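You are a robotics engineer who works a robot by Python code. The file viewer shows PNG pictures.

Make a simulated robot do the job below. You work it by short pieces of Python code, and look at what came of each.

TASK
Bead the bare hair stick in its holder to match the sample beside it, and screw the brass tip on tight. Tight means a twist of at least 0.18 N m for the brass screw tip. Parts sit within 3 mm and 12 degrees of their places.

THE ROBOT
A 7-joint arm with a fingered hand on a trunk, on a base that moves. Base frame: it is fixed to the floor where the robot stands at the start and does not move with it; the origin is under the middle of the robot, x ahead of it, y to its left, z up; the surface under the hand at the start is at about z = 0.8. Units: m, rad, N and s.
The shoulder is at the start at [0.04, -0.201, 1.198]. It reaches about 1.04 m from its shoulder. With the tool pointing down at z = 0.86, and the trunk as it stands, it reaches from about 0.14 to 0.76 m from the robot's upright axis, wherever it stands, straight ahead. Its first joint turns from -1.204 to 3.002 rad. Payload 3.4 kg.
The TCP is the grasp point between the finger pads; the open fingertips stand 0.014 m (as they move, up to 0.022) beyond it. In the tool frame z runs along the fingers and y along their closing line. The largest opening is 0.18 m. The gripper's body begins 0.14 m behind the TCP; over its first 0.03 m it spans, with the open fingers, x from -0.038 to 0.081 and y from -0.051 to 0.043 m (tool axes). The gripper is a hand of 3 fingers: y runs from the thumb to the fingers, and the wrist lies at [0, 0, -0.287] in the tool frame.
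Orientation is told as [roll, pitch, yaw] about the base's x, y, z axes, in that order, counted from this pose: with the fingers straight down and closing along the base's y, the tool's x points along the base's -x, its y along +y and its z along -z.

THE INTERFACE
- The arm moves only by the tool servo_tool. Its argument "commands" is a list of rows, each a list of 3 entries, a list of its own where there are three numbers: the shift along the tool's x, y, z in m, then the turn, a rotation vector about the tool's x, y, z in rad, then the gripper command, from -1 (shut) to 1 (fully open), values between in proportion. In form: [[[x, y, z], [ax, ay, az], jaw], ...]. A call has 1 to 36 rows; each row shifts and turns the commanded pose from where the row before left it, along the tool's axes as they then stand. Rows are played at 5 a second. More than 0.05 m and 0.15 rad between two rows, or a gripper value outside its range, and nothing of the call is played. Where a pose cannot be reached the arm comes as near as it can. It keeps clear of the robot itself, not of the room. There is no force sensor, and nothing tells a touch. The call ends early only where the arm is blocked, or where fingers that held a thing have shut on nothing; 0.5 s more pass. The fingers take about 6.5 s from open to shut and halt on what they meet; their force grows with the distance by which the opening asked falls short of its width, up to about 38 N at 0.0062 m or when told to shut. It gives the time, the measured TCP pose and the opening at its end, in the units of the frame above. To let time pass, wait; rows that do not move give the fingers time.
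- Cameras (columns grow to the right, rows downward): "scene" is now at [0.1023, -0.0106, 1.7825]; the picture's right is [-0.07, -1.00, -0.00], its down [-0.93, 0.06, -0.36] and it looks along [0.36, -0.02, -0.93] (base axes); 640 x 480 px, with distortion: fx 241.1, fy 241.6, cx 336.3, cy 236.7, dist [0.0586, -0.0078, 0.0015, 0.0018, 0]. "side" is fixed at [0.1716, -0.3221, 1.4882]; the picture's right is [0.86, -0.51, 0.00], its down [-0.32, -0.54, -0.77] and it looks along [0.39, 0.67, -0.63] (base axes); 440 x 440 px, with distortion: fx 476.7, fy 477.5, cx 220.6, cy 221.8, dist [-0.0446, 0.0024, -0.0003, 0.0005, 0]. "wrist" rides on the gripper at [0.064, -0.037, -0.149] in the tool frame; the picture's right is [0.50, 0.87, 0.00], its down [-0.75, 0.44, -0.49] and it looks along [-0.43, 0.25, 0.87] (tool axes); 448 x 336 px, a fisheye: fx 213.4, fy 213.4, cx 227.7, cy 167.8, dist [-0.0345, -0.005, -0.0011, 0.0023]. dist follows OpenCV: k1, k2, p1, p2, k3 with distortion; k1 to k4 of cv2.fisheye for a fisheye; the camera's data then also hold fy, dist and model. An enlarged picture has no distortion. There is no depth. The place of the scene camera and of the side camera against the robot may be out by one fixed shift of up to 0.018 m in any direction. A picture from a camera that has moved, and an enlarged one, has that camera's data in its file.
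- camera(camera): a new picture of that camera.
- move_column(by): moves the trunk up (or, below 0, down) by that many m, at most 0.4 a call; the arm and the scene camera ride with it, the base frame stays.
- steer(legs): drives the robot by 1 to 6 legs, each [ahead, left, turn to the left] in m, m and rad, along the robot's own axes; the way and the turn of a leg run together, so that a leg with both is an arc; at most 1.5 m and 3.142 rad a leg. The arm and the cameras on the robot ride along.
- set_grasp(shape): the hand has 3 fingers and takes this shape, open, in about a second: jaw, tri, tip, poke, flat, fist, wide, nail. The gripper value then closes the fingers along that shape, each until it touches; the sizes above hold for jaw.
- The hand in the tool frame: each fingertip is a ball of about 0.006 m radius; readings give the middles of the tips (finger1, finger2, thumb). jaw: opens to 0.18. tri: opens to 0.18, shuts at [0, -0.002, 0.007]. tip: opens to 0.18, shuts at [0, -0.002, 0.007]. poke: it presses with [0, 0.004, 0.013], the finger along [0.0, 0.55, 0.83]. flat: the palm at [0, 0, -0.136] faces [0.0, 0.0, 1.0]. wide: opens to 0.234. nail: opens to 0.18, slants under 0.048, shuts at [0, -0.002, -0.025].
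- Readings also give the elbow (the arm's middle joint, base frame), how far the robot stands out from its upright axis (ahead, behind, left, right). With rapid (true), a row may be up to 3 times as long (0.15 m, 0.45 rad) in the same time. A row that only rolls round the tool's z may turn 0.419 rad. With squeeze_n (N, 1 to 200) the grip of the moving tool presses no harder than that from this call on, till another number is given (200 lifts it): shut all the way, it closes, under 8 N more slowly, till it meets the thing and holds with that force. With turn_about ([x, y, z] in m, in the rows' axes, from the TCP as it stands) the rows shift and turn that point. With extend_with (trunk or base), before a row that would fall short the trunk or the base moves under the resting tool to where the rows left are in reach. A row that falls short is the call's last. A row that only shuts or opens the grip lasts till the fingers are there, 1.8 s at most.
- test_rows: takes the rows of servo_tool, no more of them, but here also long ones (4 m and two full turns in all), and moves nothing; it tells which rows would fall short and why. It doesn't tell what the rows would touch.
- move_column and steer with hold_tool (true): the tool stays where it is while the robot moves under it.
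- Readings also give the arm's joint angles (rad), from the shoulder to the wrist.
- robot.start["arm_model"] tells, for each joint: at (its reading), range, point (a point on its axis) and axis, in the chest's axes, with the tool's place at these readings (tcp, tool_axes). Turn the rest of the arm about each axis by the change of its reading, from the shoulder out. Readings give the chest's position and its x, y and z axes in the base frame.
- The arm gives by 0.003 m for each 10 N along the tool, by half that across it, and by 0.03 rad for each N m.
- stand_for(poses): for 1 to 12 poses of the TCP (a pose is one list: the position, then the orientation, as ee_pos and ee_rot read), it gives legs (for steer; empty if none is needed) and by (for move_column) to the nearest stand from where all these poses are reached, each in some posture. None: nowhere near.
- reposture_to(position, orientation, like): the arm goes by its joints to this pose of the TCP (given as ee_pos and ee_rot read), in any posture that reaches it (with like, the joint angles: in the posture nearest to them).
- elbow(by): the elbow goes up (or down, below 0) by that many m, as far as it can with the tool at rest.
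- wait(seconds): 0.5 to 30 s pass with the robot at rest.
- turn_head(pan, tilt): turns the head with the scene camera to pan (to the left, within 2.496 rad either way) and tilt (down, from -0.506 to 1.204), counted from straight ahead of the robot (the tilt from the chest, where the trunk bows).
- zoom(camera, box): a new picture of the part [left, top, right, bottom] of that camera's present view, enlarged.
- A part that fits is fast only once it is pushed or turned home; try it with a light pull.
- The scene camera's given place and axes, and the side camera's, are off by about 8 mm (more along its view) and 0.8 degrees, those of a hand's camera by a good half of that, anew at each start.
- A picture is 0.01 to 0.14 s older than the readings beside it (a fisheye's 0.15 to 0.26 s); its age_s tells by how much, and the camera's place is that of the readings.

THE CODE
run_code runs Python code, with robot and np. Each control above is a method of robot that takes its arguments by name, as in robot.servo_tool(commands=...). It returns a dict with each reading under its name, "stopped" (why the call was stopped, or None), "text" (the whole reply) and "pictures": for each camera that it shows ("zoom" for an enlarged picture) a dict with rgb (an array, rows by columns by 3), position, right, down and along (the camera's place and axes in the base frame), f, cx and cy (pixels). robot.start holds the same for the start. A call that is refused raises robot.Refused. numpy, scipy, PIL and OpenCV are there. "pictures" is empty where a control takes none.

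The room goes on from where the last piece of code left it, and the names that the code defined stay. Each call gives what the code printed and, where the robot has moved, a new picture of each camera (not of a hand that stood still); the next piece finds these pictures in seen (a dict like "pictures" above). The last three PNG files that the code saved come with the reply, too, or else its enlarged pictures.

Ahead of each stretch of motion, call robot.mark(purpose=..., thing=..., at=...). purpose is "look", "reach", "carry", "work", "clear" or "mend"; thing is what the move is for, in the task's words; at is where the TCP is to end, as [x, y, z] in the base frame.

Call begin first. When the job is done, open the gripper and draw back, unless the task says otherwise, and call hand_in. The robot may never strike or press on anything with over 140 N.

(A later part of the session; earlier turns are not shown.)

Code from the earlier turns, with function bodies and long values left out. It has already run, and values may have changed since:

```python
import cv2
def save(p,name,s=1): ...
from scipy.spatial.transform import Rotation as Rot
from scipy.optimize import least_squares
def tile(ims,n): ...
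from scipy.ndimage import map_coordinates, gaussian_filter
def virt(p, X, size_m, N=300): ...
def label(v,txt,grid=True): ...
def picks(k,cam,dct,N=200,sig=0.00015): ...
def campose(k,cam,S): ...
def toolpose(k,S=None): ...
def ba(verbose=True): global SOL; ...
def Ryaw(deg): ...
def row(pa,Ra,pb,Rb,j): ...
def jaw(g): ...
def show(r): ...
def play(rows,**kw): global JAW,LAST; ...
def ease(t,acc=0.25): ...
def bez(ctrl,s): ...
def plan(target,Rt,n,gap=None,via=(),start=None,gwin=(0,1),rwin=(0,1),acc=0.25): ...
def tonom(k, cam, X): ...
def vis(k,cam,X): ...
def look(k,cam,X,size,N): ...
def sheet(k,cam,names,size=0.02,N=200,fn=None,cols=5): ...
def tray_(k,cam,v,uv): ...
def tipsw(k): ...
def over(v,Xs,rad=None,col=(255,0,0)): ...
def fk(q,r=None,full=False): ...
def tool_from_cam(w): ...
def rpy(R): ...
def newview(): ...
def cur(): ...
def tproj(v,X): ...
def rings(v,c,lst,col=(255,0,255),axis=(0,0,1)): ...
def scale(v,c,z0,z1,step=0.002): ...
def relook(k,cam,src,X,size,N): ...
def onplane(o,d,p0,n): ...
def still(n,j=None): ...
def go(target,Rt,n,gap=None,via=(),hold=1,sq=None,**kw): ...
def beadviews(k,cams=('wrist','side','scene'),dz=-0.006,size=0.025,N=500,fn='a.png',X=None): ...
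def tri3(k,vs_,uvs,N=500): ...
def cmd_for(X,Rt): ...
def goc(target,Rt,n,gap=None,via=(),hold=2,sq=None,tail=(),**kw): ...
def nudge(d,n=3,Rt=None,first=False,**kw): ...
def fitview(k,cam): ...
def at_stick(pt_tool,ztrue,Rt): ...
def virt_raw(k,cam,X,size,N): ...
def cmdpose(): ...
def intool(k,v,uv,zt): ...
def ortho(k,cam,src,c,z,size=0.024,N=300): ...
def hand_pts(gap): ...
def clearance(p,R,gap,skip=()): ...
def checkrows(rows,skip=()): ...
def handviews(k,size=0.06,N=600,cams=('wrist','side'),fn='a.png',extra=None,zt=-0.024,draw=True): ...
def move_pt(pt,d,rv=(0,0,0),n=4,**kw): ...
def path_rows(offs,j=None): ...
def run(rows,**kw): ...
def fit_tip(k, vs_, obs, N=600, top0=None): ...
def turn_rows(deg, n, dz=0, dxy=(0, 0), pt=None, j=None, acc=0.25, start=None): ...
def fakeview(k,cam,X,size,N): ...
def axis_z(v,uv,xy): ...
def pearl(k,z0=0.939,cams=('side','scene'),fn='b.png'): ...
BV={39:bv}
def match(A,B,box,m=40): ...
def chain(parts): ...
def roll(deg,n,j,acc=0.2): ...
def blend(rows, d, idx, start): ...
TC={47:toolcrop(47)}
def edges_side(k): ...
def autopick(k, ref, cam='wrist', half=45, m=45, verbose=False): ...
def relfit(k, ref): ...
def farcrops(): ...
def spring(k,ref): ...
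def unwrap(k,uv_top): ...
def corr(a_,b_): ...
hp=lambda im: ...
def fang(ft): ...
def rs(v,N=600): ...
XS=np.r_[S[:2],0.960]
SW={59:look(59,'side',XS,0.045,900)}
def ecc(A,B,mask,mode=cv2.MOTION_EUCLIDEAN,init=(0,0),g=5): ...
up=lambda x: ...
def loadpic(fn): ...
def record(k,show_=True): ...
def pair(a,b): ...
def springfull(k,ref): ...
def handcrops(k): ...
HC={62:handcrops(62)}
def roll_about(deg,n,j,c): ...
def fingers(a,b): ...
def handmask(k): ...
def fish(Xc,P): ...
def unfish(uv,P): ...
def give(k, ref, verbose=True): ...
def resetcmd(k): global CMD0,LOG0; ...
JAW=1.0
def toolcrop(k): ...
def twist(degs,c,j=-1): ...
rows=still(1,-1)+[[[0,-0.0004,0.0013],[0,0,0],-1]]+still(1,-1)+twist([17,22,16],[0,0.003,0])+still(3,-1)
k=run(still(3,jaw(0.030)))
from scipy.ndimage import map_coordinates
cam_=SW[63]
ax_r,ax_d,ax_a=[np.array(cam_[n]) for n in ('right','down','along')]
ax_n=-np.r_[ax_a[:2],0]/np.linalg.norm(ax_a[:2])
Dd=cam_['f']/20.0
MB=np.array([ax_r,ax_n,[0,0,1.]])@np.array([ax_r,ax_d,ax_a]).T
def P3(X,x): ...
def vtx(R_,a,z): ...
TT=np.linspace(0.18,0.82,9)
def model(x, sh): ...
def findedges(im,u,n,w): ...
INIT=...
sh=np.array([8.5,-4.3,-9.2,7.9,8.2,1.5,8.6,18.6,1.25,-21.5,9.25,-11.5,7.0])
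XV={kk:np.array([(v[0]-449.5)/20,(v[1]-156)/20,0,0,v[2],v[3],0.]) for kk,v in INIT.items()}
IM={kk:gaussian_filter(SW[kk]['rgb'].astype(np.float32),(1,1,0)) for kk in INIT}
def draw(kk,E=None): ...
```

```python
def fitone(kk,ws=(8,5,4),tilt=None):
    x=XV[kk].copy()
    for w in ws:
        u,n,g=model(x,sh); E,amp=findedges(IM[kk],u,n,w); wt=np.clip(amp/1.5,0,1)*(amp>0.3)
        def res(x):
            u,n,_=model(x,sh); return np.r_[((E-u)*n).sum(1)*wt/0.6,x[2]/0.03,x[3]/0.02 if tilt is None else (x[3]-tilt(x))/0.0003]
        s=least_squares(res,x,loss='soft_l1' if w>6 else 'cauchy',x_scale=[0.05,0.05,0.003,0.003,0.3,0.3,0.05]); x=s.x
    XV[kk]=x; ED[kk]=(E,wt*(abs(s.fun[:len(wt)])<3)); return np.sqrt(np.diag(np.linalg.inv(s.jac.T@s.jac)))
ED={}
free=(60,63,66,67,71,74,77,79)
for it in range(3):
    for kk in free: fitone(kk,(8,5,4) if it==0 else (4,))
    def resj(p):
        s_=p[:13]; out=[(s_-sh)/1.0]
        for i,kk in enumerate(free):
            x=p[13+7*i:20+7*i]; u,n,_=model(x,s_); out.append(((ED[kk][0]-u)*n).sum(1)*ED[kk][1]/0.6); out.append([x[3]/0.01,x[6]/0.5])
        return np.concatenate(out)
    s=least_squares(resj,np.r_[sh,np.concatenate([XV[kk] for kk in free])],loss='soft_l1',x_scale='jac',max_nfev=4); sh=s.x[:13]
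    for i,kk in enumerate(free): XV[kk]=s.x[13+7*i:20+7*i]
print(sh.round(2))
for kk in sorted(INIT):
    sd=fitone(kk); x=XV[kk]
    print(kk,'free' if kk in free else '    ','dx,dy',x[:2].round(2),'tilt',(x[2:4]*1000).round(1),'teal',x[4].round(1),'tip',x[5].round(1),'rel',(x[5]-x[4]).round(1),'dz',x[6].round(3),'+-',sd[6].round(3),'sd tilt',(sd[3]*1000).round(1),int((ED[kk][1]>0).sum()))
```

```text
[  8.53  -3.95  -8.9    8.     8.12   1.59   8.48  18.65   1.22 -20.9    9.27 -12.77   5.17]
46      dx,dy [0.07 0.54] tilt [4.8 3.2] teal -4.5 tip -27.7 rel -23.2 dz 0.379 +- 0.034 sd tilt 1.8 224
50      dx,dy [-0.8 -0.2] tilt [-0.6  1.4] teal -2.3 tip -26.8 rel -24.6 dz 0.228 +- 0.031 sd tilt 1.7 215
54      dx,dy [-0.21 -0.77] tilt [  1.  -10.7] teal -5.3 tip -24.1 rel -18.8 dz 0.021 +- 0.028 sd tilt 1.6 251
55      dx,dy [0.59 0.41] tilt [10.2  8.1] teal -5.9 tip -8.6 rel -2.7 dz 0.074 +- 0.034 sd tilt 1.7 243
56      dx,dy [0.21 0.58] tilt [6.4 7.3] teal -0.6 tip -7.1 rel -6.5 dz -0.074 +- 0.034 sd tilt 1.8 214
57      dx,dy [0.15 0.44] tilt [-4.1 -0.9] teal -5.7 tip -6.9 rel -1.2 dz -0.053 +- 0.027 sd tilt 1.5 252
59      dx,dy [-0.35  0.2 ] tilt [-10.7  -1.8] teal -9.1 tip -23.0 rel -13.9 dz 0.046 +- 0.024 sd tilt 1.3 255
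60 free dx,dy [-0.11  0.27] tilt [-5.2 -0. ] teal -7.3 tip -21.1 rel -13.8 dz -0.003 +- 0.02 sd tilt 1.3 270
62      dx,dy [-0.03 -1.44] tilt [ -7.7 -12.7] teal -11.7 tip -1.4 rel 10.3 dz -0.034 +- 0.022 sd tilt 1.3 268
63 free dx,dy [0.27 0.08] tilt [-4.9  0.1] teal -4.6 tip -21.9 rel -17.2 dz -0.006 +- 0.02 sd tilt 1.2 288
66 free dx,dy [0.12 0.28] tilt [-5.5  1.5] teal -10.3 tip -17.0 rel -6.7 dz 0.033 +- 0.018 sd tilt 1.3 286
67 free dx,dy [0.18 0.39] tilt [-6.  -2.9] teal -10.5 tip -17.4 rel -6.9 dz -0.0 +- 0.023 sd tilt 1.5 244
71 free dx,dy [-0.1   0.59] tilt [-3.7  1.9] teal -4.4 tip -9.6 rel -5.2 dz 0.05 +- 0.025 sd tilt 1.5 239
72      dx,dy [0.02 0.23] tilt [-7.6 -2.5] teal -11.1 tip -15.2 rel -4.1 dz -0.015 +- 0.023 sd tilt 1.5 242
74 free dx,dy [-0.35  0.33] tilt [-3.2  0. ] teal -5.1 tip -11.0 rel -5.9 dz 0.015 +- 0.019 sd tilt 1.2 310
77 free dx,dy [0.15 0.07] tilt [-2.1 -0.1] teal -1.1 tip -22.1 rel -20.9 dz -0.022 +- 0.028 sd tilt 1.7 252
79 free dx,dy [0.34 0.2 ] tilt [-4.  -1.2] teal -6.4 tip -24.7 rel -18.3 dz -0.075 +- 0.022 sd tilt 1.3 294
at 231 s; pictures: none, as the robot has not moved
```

```python
def addpic(key,kk,src):
    SW[key]=virt(src,tonom(kk,'side',XS),0.045,900); IM[key]=gaussian_filter(SW[key]['rgb'].astype(np.float32),(1,1,0)); XV[key]=XV[kk].copy()
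keys=[]
for kk in free+(72,59):
    addpic((kk,0),kk,BV[kk]['side']['src']); keys+= [kk,(kk,0)]
for i,(ox,oy) in enumerate(((0,0),(0.003,0.001),(-0.002,0.003),(0.001,-0.004))):
    addpic((79,i+1),79,look(79,'side',XS+[ox,0,oy],0.045,900)['src']); keys.append((79,i+1))
for key in keys:
    fitone(key,(6,4,4)); a_=XV[key].copy(); sd=fitone(key,(4,4),tilt=lambda x:0.0); x=XV[key]
    print(key,'rel',(x[5]-x[4]).round(1),'dz free tilt',a_[6].round(3),(a_[3]*1000).round(1),'dz fixed tilt',x[6].round(3),'+-',sd[6].round(3))
for b_ in (79,(79,0),(79,2),(79,3),(79,4),77,60):
    out=[]
    for box in ((405,130,505,200),(340,385,580,425),(350,495,550,535),(350,595,520,625),(340,660,540,722),(262,680,330,860)):
        try: out.append(np.mean([match(SW[a_]['rgb'],SW[b_]['rgb'],box,m=18)[1] for a_ in (63,(63,0))]))
        except Exception: out.append(np.nan)
    print(b_,np.round(out,2))
```

```text
60 rel -13.8 dz free tilt -0.003 0.0 dz fixed tilt -0.003 +- 0.012
(60, 0) rel -14.0 dz free tilt -0.006 -0.1 dz fixed tilt -0.005 +- 0.013
63 rel -17.2 dz free tilt -0.006 0.1 dz fixed tilt -0.007 +- 0.012
(63, 0) rel -17.7 dz free tilt -0.009 0.0 dz fixed tilt -0.009 +- 0.011
66 rel -6.7 dz free tilt 0.033 1.5 dz fixed tilt 0.016 +- 0.011
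(66, 0) rel -7.0 dz free tilt 0.041 1.6 dz fixed tilt 0.024 +- 0.011
67 rel -6.9 dz free tilt -0.0 -2.9 dz fixed tilt 0.037 +- 0.012
(67, 0) rel -6.7 dz free tilt 0.008 -1.3 dz fixed tilt 0.024 +- 0.012
71 rel -5.2 dz free tilt 0.051 2.0 dz fixed tilt 0.024 +- 0.014
(71, 0) rel -5.2 dz free tilt 0.022 1.5 dz fixed tilt 0.004 +- 0.012
74 rel -5.9 dz free tilt 0.015 0.0 dz fixed tilt 0.015 +- 0.011
(74, 0) rel -5.8 dz free tilt 0.0 -0.1 dz fixed tilt 0.001 +- 0.013
77 rel -20.9 dz free tilt -0.019 0.0 dz fixed tilt -0.019 +- 0.015
(77, 0) rel -21.6 dz free tilt -0.051 -1.5 dz fixed tilt -0.032 +- 0.015
79 rel -18.4 dz free tilt -0.075 -1.2 dz fixed tilt -0.057 +- 0.012
(79, 0) rel -18.3 dz free tilt -0.081 -2.0 dz fixed tilt -0.057 +- 0.012
72 rel -4.1 dz free tilt -0.015 -2.6 dz fixed tilt 0.018 +- 0.012
(72, 0) rel -4.2 dz free tilt -0.038 -3.5 dz fixed tilt -0.016 +- 0.025
59 rel -13.9 dz free tilt 0.047 -1.7 dz fixed tilt 0.072 +- 0.014
(59, 0) rel -13.9 dz free tilt 0.034 -1.2 dz fixed tilt 0.051 +- 0.015
(79, 1) rel -18.1 dz free tilt -0.067 -0.6 dz fixed tilt -0.059 +- 0.012
(79, 2) rel -18.7 dz free tilt -0.087 -2.3 dz fixed tilt -0.056 +- 0.012
(79, 3) rel -18.3 dz free tilt -0.086 -2.2 dz fixed tilt -0.057 +- 0.012
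(79, 4) rel -18.1 dz free tilt -0.086 -1.7 dz fixed tilt -0.065 +- 0.012
79 [2.67 3.19 3.33 1.14 2.01 1.5 ]
(79, 0) [3.09 3.54 3.59 1.78 2.34 1.42]
(79, 2) [2.8  3.21 3.47 1.04 2.03 1.09]
(79, 3) [3.11 3.23 3.38 1.46 2.06 1.04]
(79, 4) [3.21 3.34 3.42 1.51 2.29 1.67]
77 [ 3.64 -0.12 -0.61   nan -0.11  4.89]
60 [ nan 3.4  3.7  2.52 3.48 3.3 ]
at 231 s; pictures: 1452_zoom.png, 1453_zoom.png, 1454_zoom.png
```

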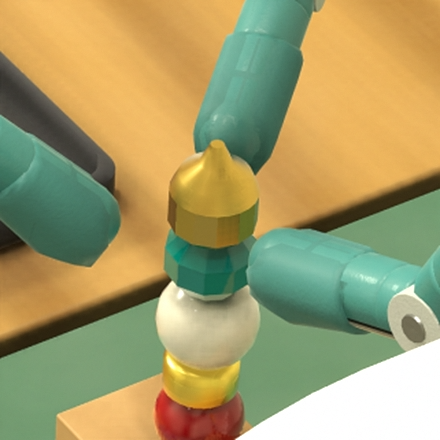

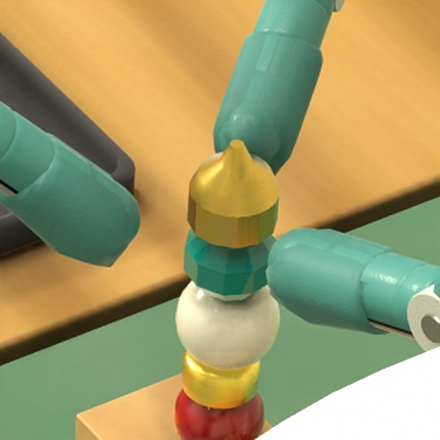

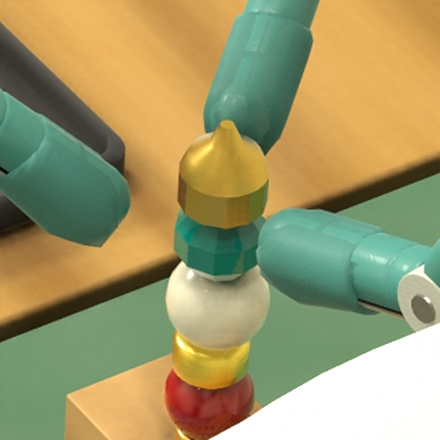

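```python
r1=twist([-12,-21,-12],[-0.0013,0.0015,0],JAW)
r1[2][0]=list(map(float,np.array(r1[2][0])+Rot.from_rotvec(r1[2][1]).as_matrix()@np.array([-0.0016,0.0007,-0.0007])))
robot.mark(purpose="reach",thing="brass screw tip",at=[0.555,0.2142,0.9406])
k=run(r1+still(1,jaw(0.025)),rapid=True); record(k)
save(tile([label(SW[k],f'{k}'),label(dict(rgb=rs(TC[k],900)),'tool')],2),'a.png')
```

```text
t 232.0 stopped None pos [0.5564, 0.2127, 0.9407] rot [0.0, -0.001, -1.134] gap 0.0242
  tips [[0.0153, 0.0091, -0.025], [-0.0164, 0.0089, -0.0251], [0.0002, -0.0184, -0.0258]] q [1.7, -0.14, -1.566, 0.948, -1.525, 1.604, -2.491] elbow [0.4192, -0.113, 1.2194] chest [0.0256, -0.0008, 1.1955]
view 80 tool [0.5548 0.2138 0.9405] [-0.0041 -0.0005 -1.1335]
cmd [0.5555 0.2148 0.9418] [ 0.      0.     -1.1345]
(array([0.743 , 1.5121, 0.6228]), array([17.8017, 18.6593, 18.4011]))
at 232 s; pictures: scene, wrist, side, a.png
```

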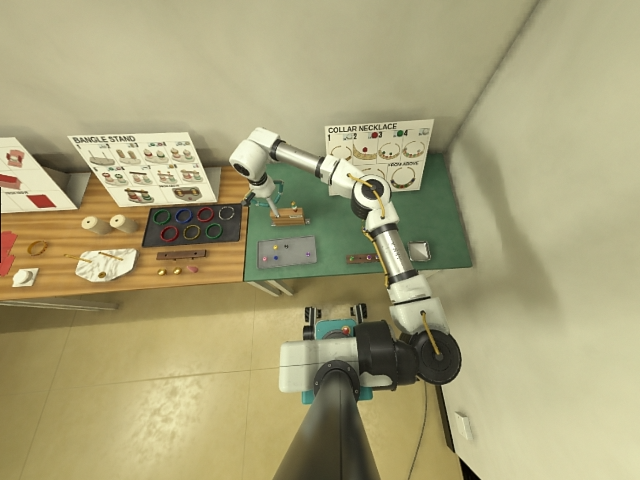

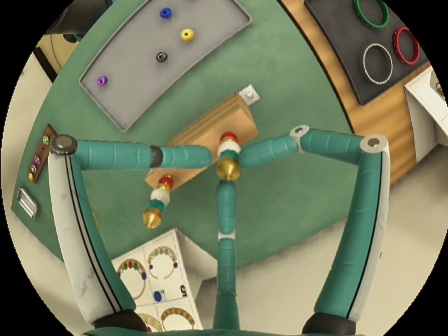

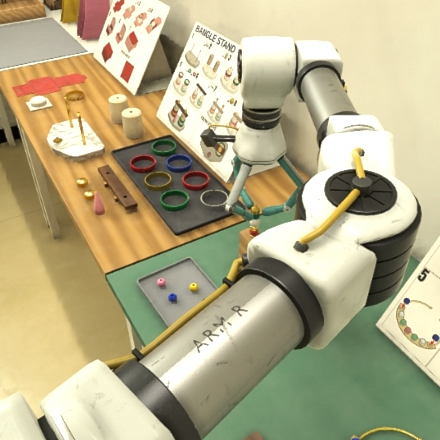

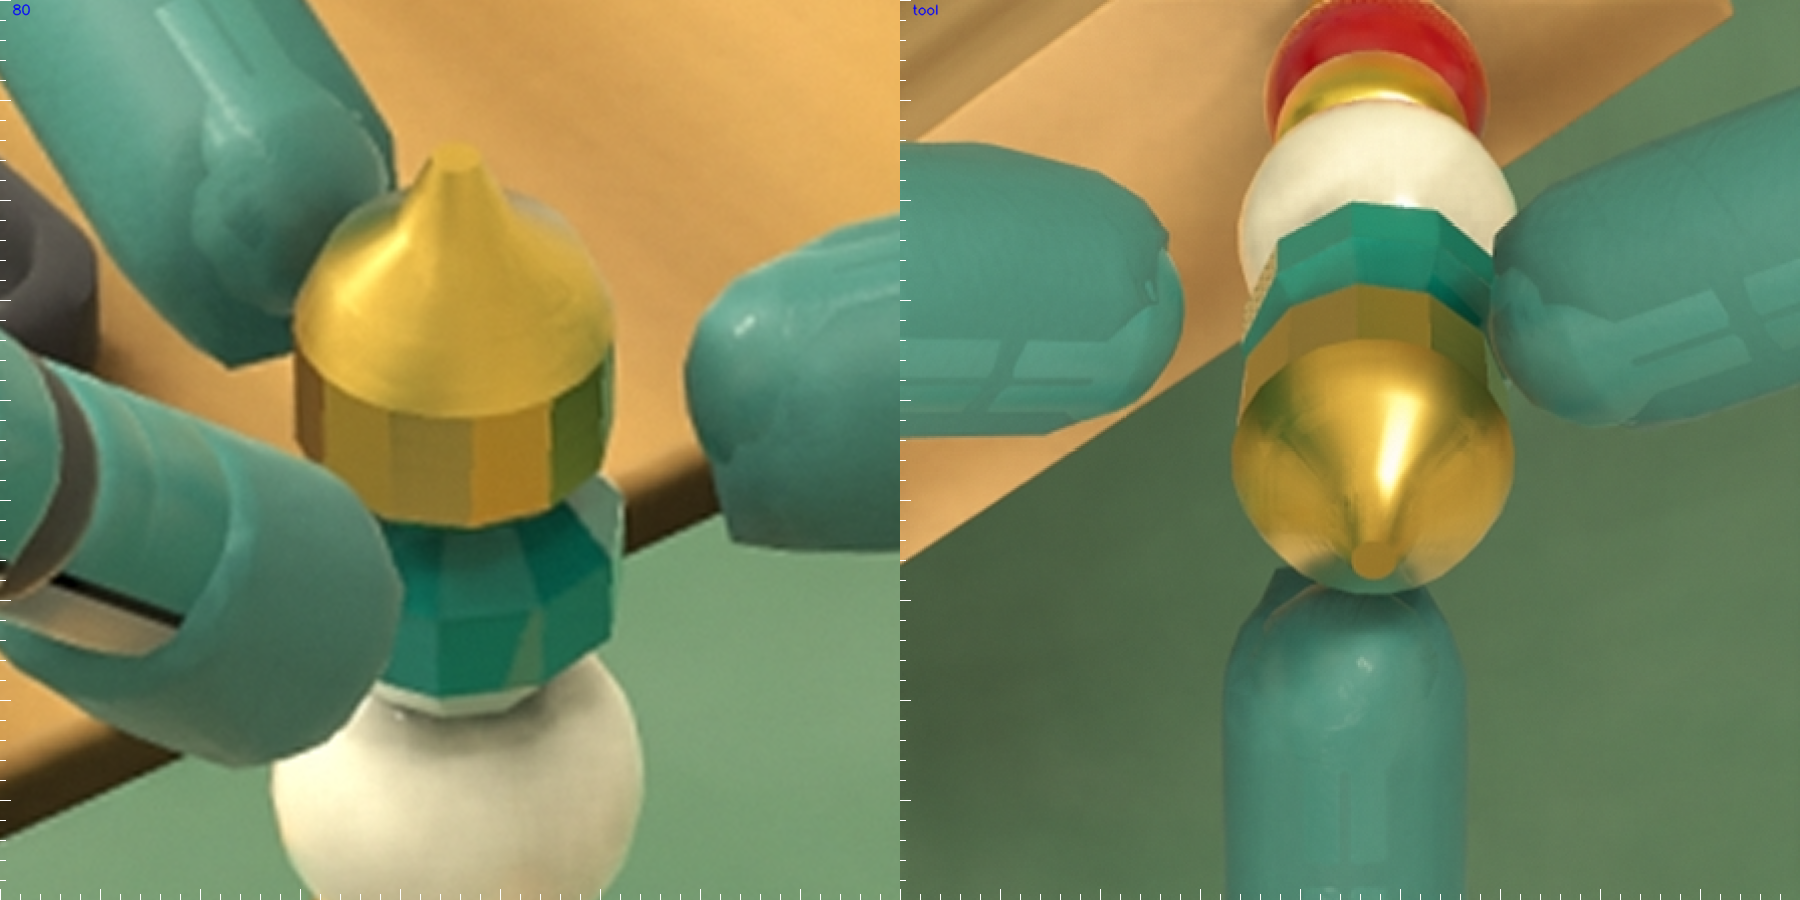

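```python
def phase(k,top,teal,tip):
    IM[k]=gaussian_filter(SW[k]['rgb'].astype(np.float32),(1,1,0)); XV[k]=np.array([(top[0]-449.5)/20,(top[1]-154)/20,0,0,teal,tip,-0.05])
    fitone(k,(10,6,4,4)); a_=XV[k].copy(); fitone(k,(4,4),tilt=lambda x:0.0); x=XV[k]
    print(k,'teal',x[4].round(1),'tip',x[5].round(1),'rel',(x[5]-x[4]).round(1),'dz',a_[6].round(3),'at tilt',(a_[3]*1000).round(1),'dz upright',x[6].round(3))
robot.mark(purpose="work",thing="brass screw tip",at=[0.555,0.2148,0.940])
CEN=[0.0004,0.0018,0]
rows=still(1,-1)+[[[0.0002,-0.0003,0.0008],[0,0,0],-1]]+twist([14,16,6],CEN)+still(3,-1)
k=run(rows,squeeze_n=33,rapid=True); record(k); give(k,79); pair(k-1,k)
```

```text
t 234.4 stopped None pos [0.5541, 0.2142, 0.9396] rot [0.005, 0.002, -1.766] gap 0.011
  tips [[0.0114, 0.0044, -0.0265], [-0.0098, 0.005, -0.0275], [0.0001, -0.0078, -0.0279]] q [1.702, -0.138, -1.573, 0.955, -1.524, 1.593, -1.854] elbow [0.4192, -0.113, 1.2194] chest [0.0253, -0.0007, 1.1955]
view 81 tool [0.5536 0.2158 0.9392] [ 0.0043  0.0025 -1.7642]
cmd [0.5547 0.2159 0.941 ] [ 0.      0.     -1.7628]
(array([-8.8952,  2.9691,  0.7345]), array([12.2197, 11.0018,  7.8006]))
81 vs 79 turned 9.0 n 64 shift mm [-1.15 -0.08 -0.08] turn mrad [ 0.82 -6.89 -0.09] sd 0.19 twist Nm -0.003
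at 234 s; pictures: scene, wrist, side, a.png
```

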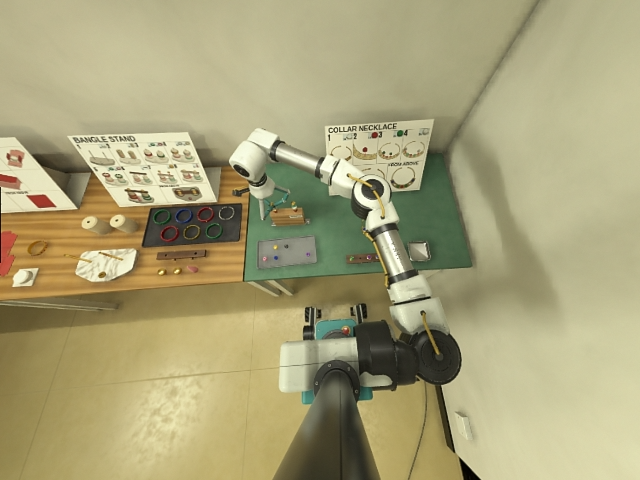

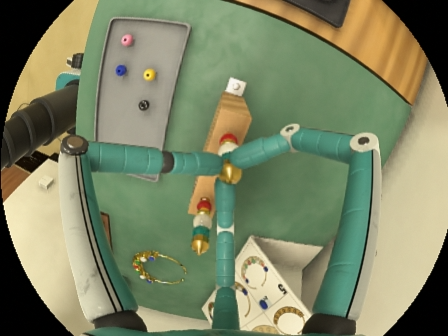

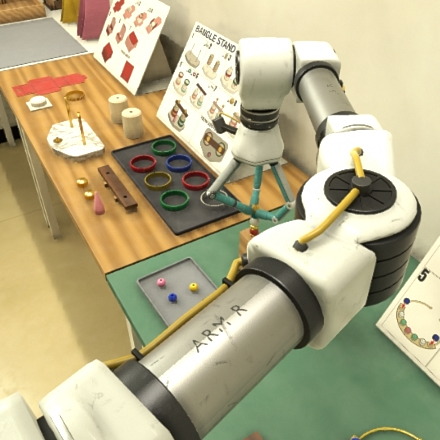

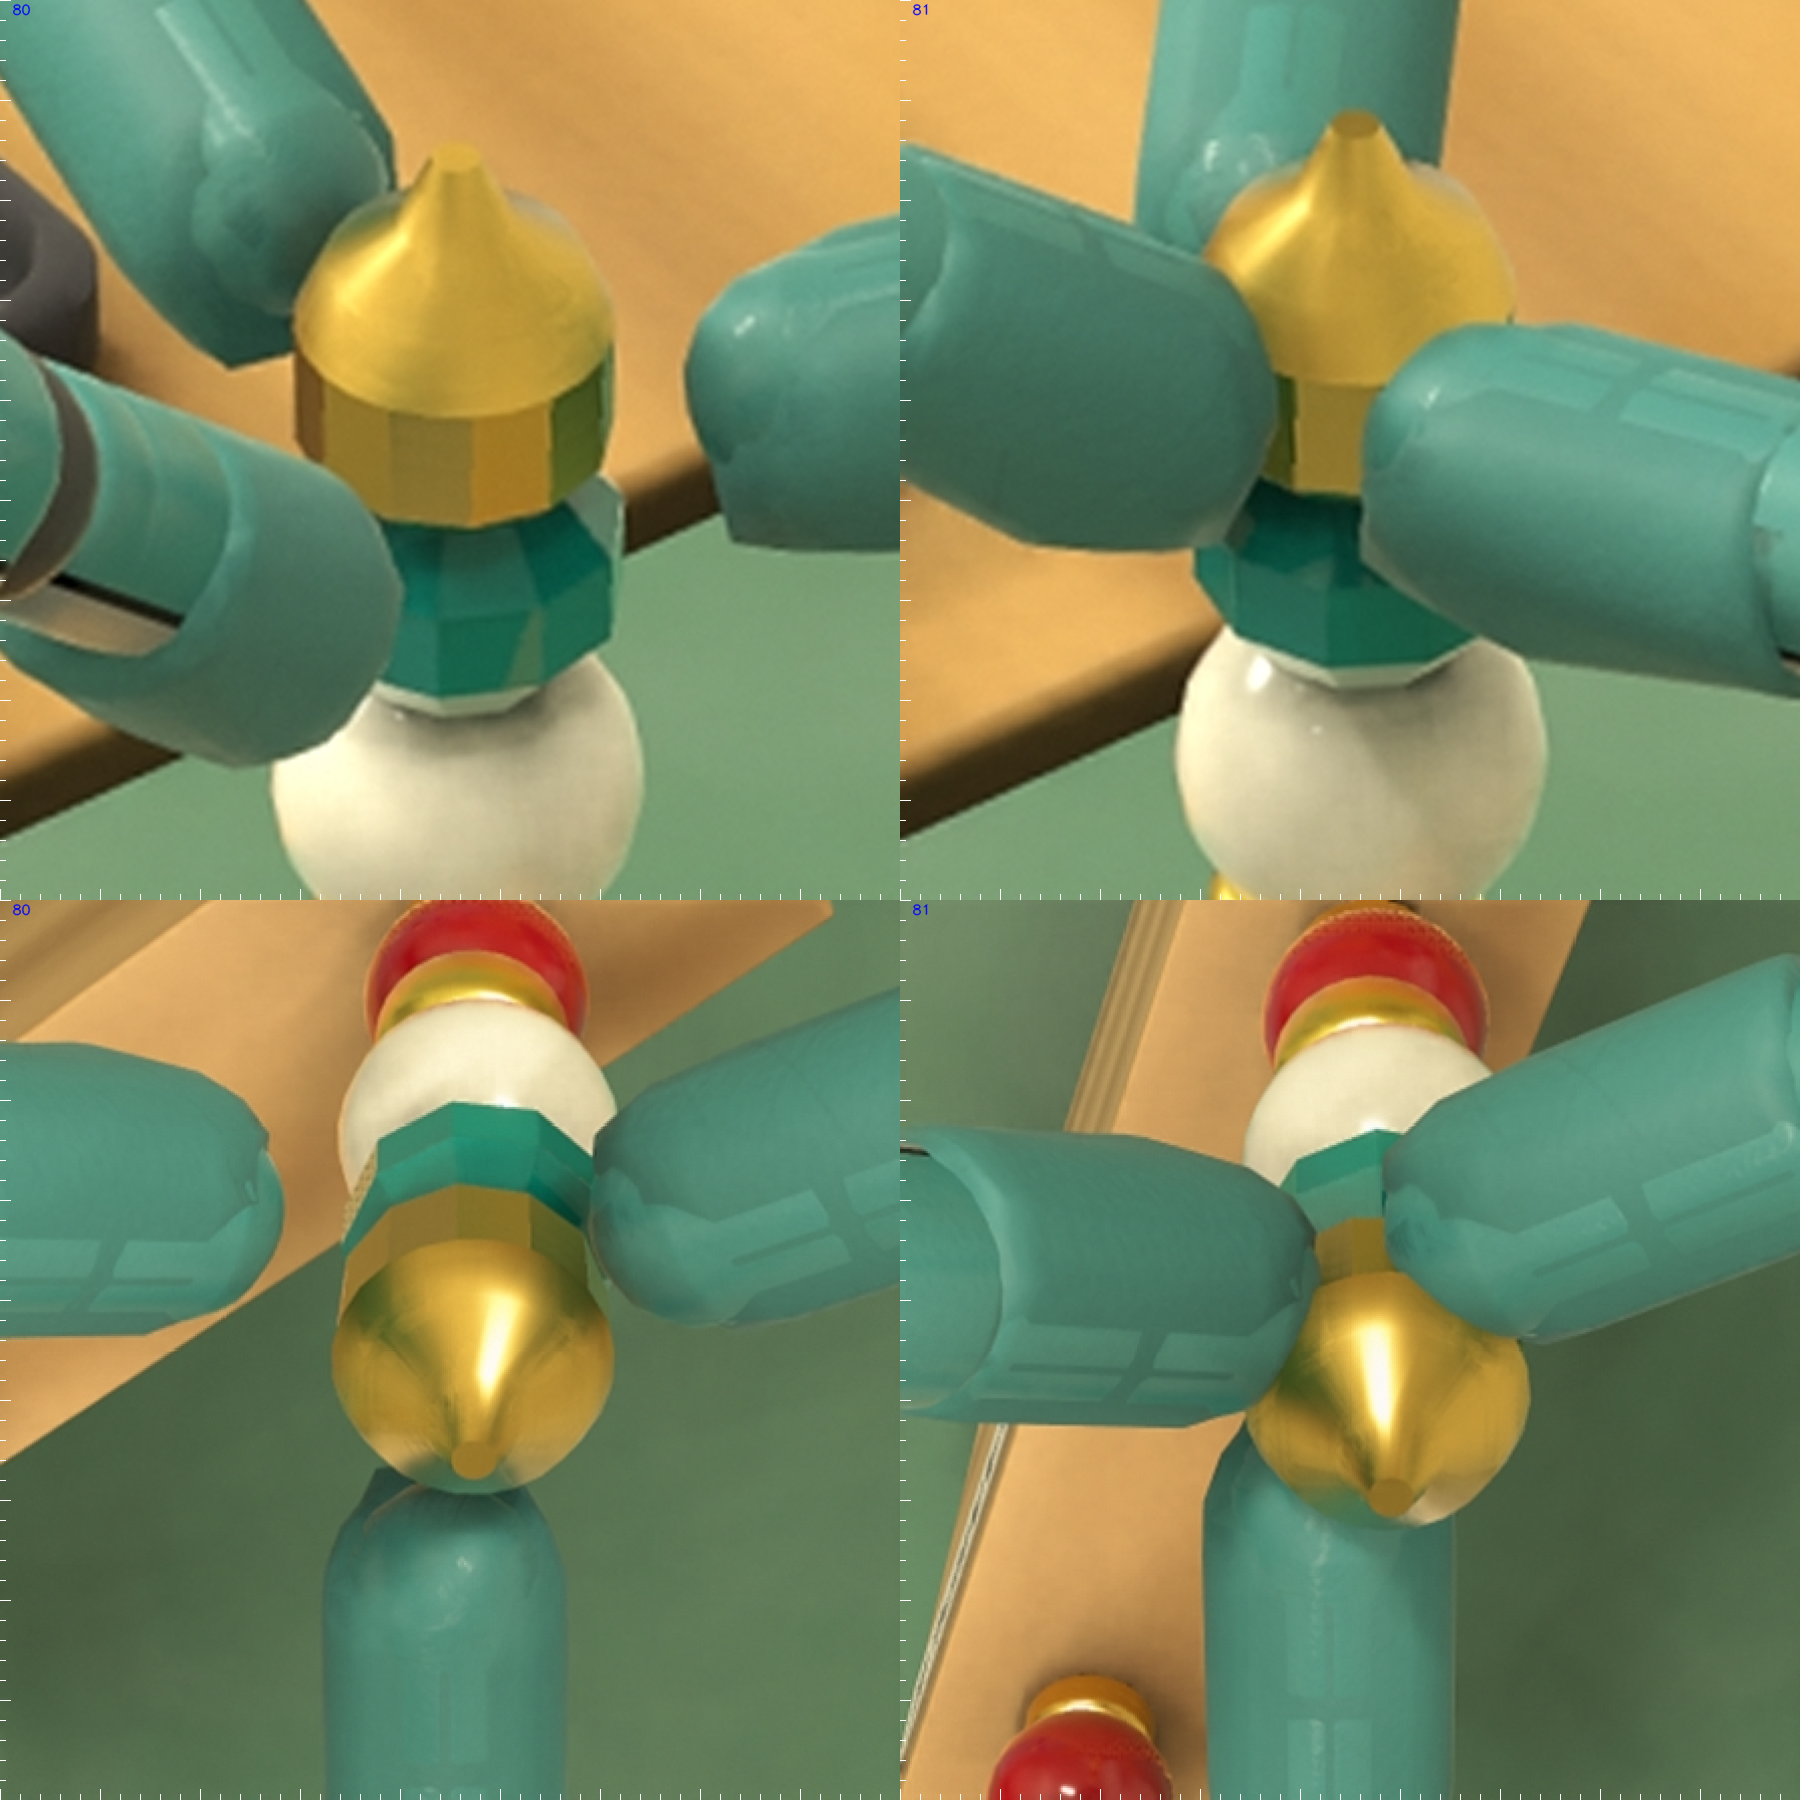

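```python
phase(80,(455,157),-6,-24.5); phase(81,(455,124),-10.2,-21.9)
for kk in (62,54): print(kk,XV[kk].round(3))
for b_ in (62,54):
    out=[]
    for box in ((405,95,505,170),(400,365,455,400),(385,475,455,510),(350,630,520,700),(262,650,330,830),(590,680,660,830)):
        try: out.append(match(SW[81]['rgb'],SW[b_]['rgb'],box,m=22)[1])
        except Exception: out.append(np.nan)
    print(b_,np.round(out,2))
save(tile([draw(80),draw(81)],2),'a.png')
```

```text
80 teal -6.5 tip -24.3 rel -17.9 dz -0.068 at tilt -0.4 dz upright -0.063
81 teal -11.2 tip -22.8 rel -11.7 dz -0.02 at tilt -10.5 dz upright -0.017
62 [ -0.026  -1.436  -0.008  -0.013 -11.651  -1.393  -0.034]
54 [ -0.209  -0.774   0.001  -0.011  -5.296 -24.128   0.021]
62 [-6.22 -4.77 -4.88 -4.01 -1.8  -4.5 ]
54 [10.56  9.24  7.36 10.23  8.77  7.82]
at 234 s; pictures: a.png
```

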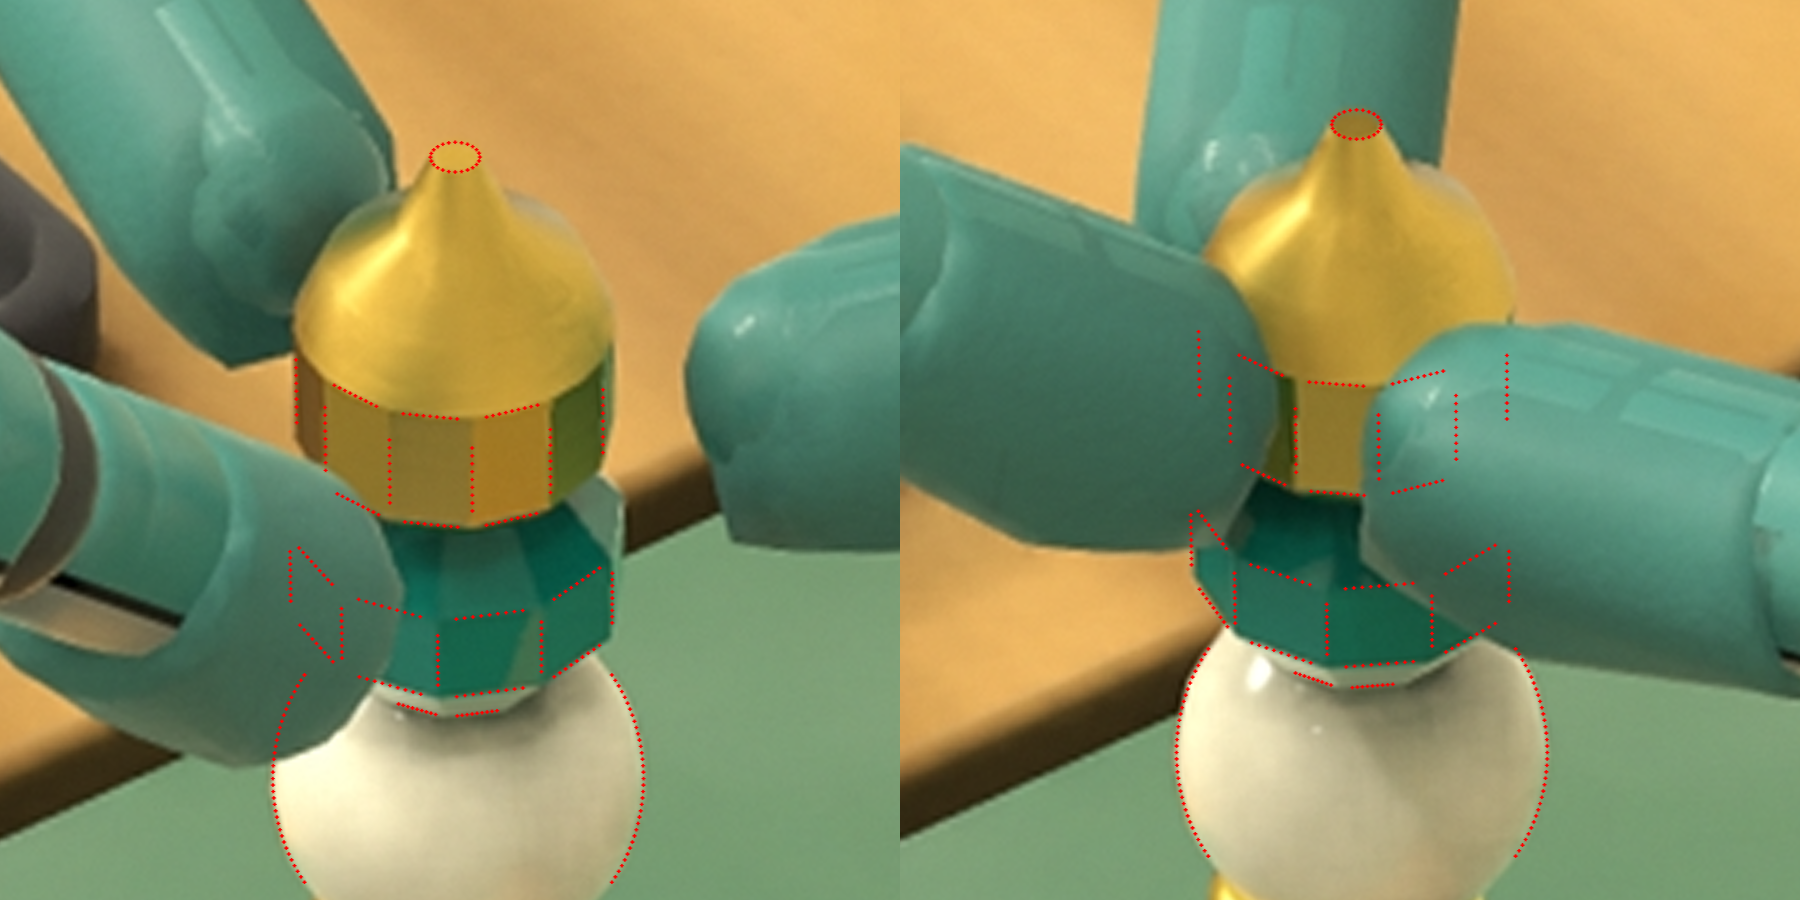

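```python
rows=twist([12,5],[0.0002,0.0015,0]); rows[0][0][1]+=0.0012
k=run(rows+still(3,-1),rapid=True); record(k); give(k,79); pair(k-1,k)
```

```text
t 235.8 stopped None pos [0.5543, 0.2142, 0.9397] rot [0.002, 0.003, -2.062] gap 0.0107
  tips [[0.0114, 0.0015, -0.027], [-0.009, 0.0067, -0.0278], [0.0001, -0.0078, -0.0279]] q [1.702, -0.14, -1.574, 0.949, -1.518, 1.592, -1.559] elbow [0.4192, -0.113, 1.2194] chest [0.0247, -0.0001, 1.1976]
view 82 tool [0.5541 0.2148 0.9378] [ 0.0008  0.0049 -2.0631]
cmd [0.556  0.2161 0.941 ] [ 0.      0.     -2.0595]
(array([-22.5041,  -6.6656,   0.7345]), array([11.4983, 11.2201,  7.8006]))
82 vs 79 turned 8.0 n 72 shift mm [-1.05 -0.21  0.15] turn mrad [-0.14 -1.81 -2.54] sd 0.25 twist Nm -0.085
at 236 s; pictures: scene, wrist, side, a.png
```

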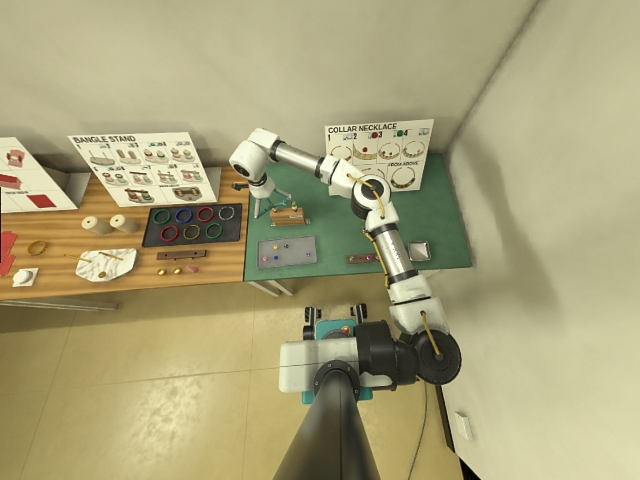

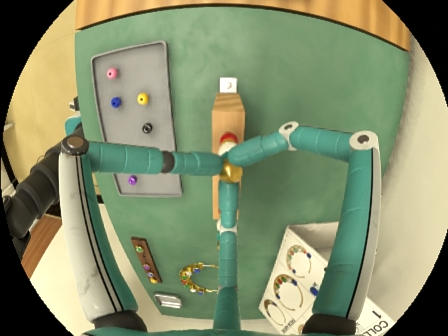

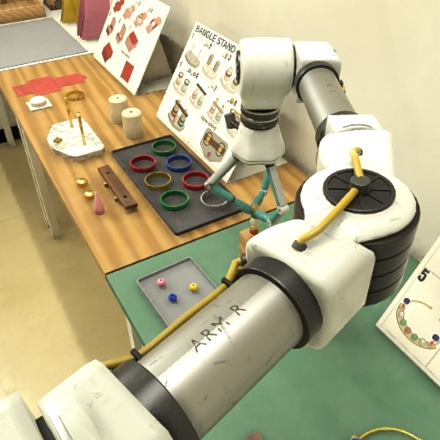

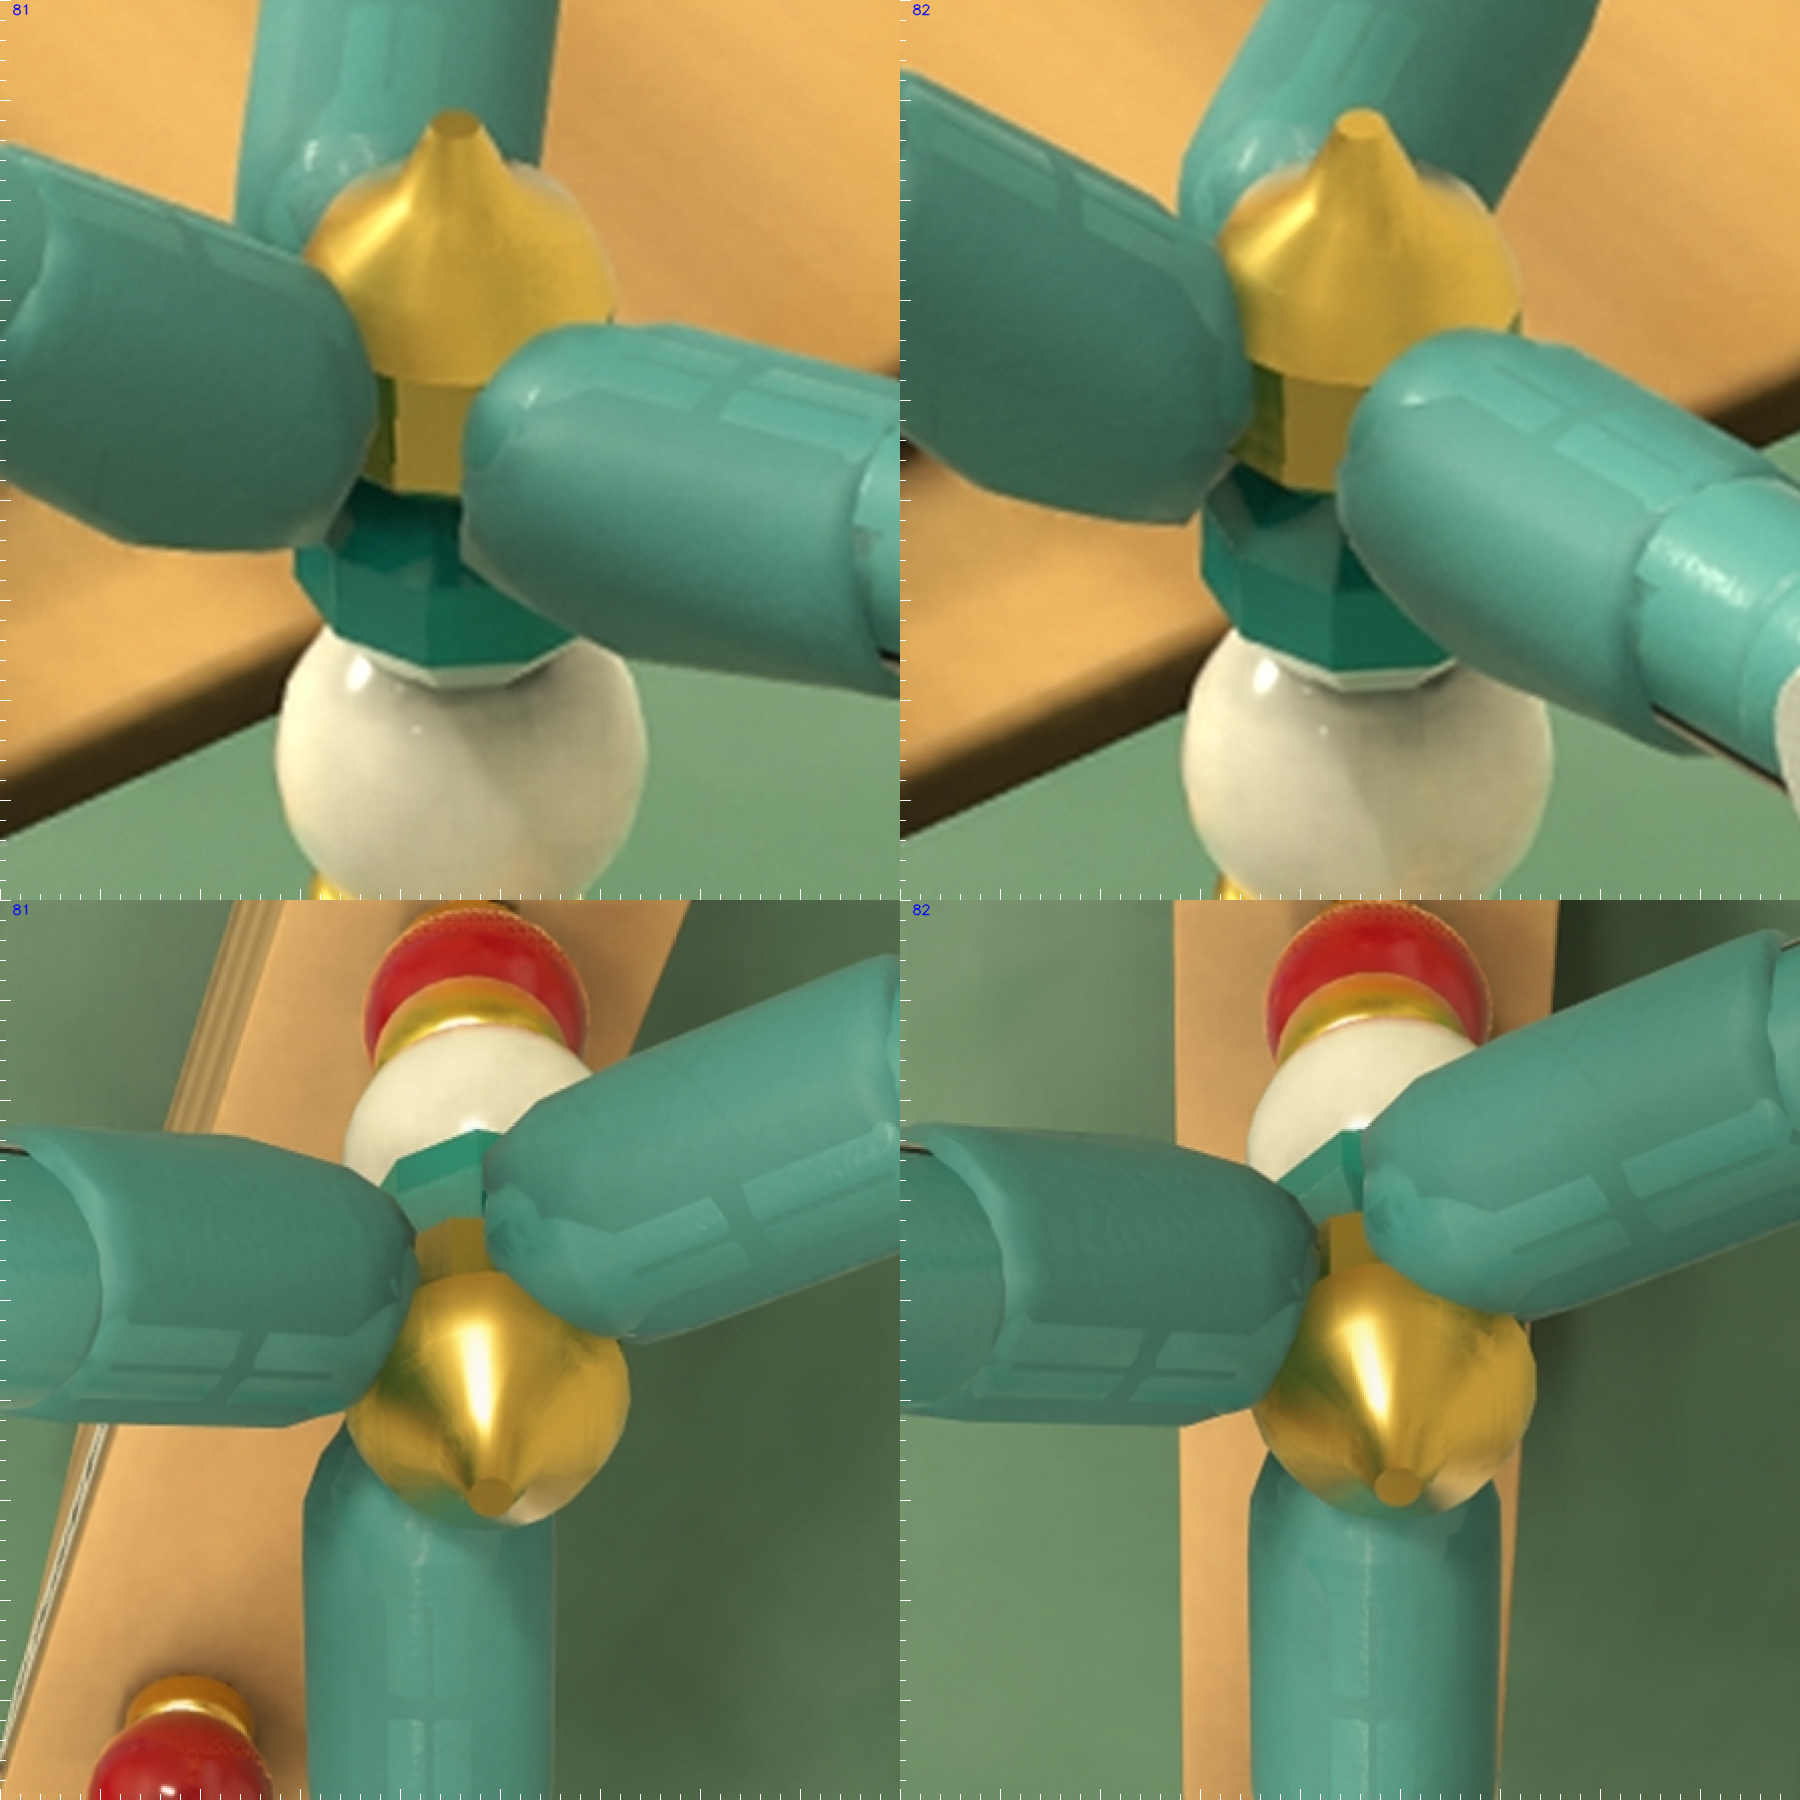

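```python
robot.mark(purpose="clear",thing="brass screw tip",at=[0.555,0.215,0.939])
k=run(still(2,jaw(0.025))); record(k); give(k-1,k); give(k,79); give(81,k); pair(79,k)
```

```text
t 237.2 stopped None pos [0.5578, 0.2141, 0.9404] rot [0.0, 0.003, -2.061] gap 0.0257
  tips [[0.016, 0.0086, -0.0255], [-0.0166, 0.0099, -0.025], [-0.0001, -0.0188, -0.0249]] q [1.702, -0.141, -1.573, 0.941, -1.517, 1.595, -1.567] elbow [0.4173, -0.1136, 1.2187] chest [0.0264, -0.0001, 1.1976]
view 83 tool [0.555  0.2157 0.94  ] [-0.0039  0.0038 -2.0613]
cmd [0.556  0.2161 0.941 ] [ 0.      0.     -2.0595]
(array([-1.742 , -0.8112, -0.3048]), array([18.1648, 19.328 , 18.8003]))
82 vs 83 turned 0.0 n 98 shift mm [-1.62  0.21  0.1 ] turn mrad [ 0.67 -4.92 -1.21] sd 0.15 twist Nm -0.04
83 vs 79 turned 8.0 n 70 shift mm [ 0.58 -0.62  0.26] turn mrad [ 0.02  2.66 -1.15] sd 0.24 twist Nm -0.038
81 vs 83 turned 17.0 n 33 shift mm [-1.34  0.62 -0.17] turn mrad [ 1.92 -7.8   1.32] sd 0.24 twist Nm 0.044
at 237 s; pictures: scene, wrist, side, a.png
```

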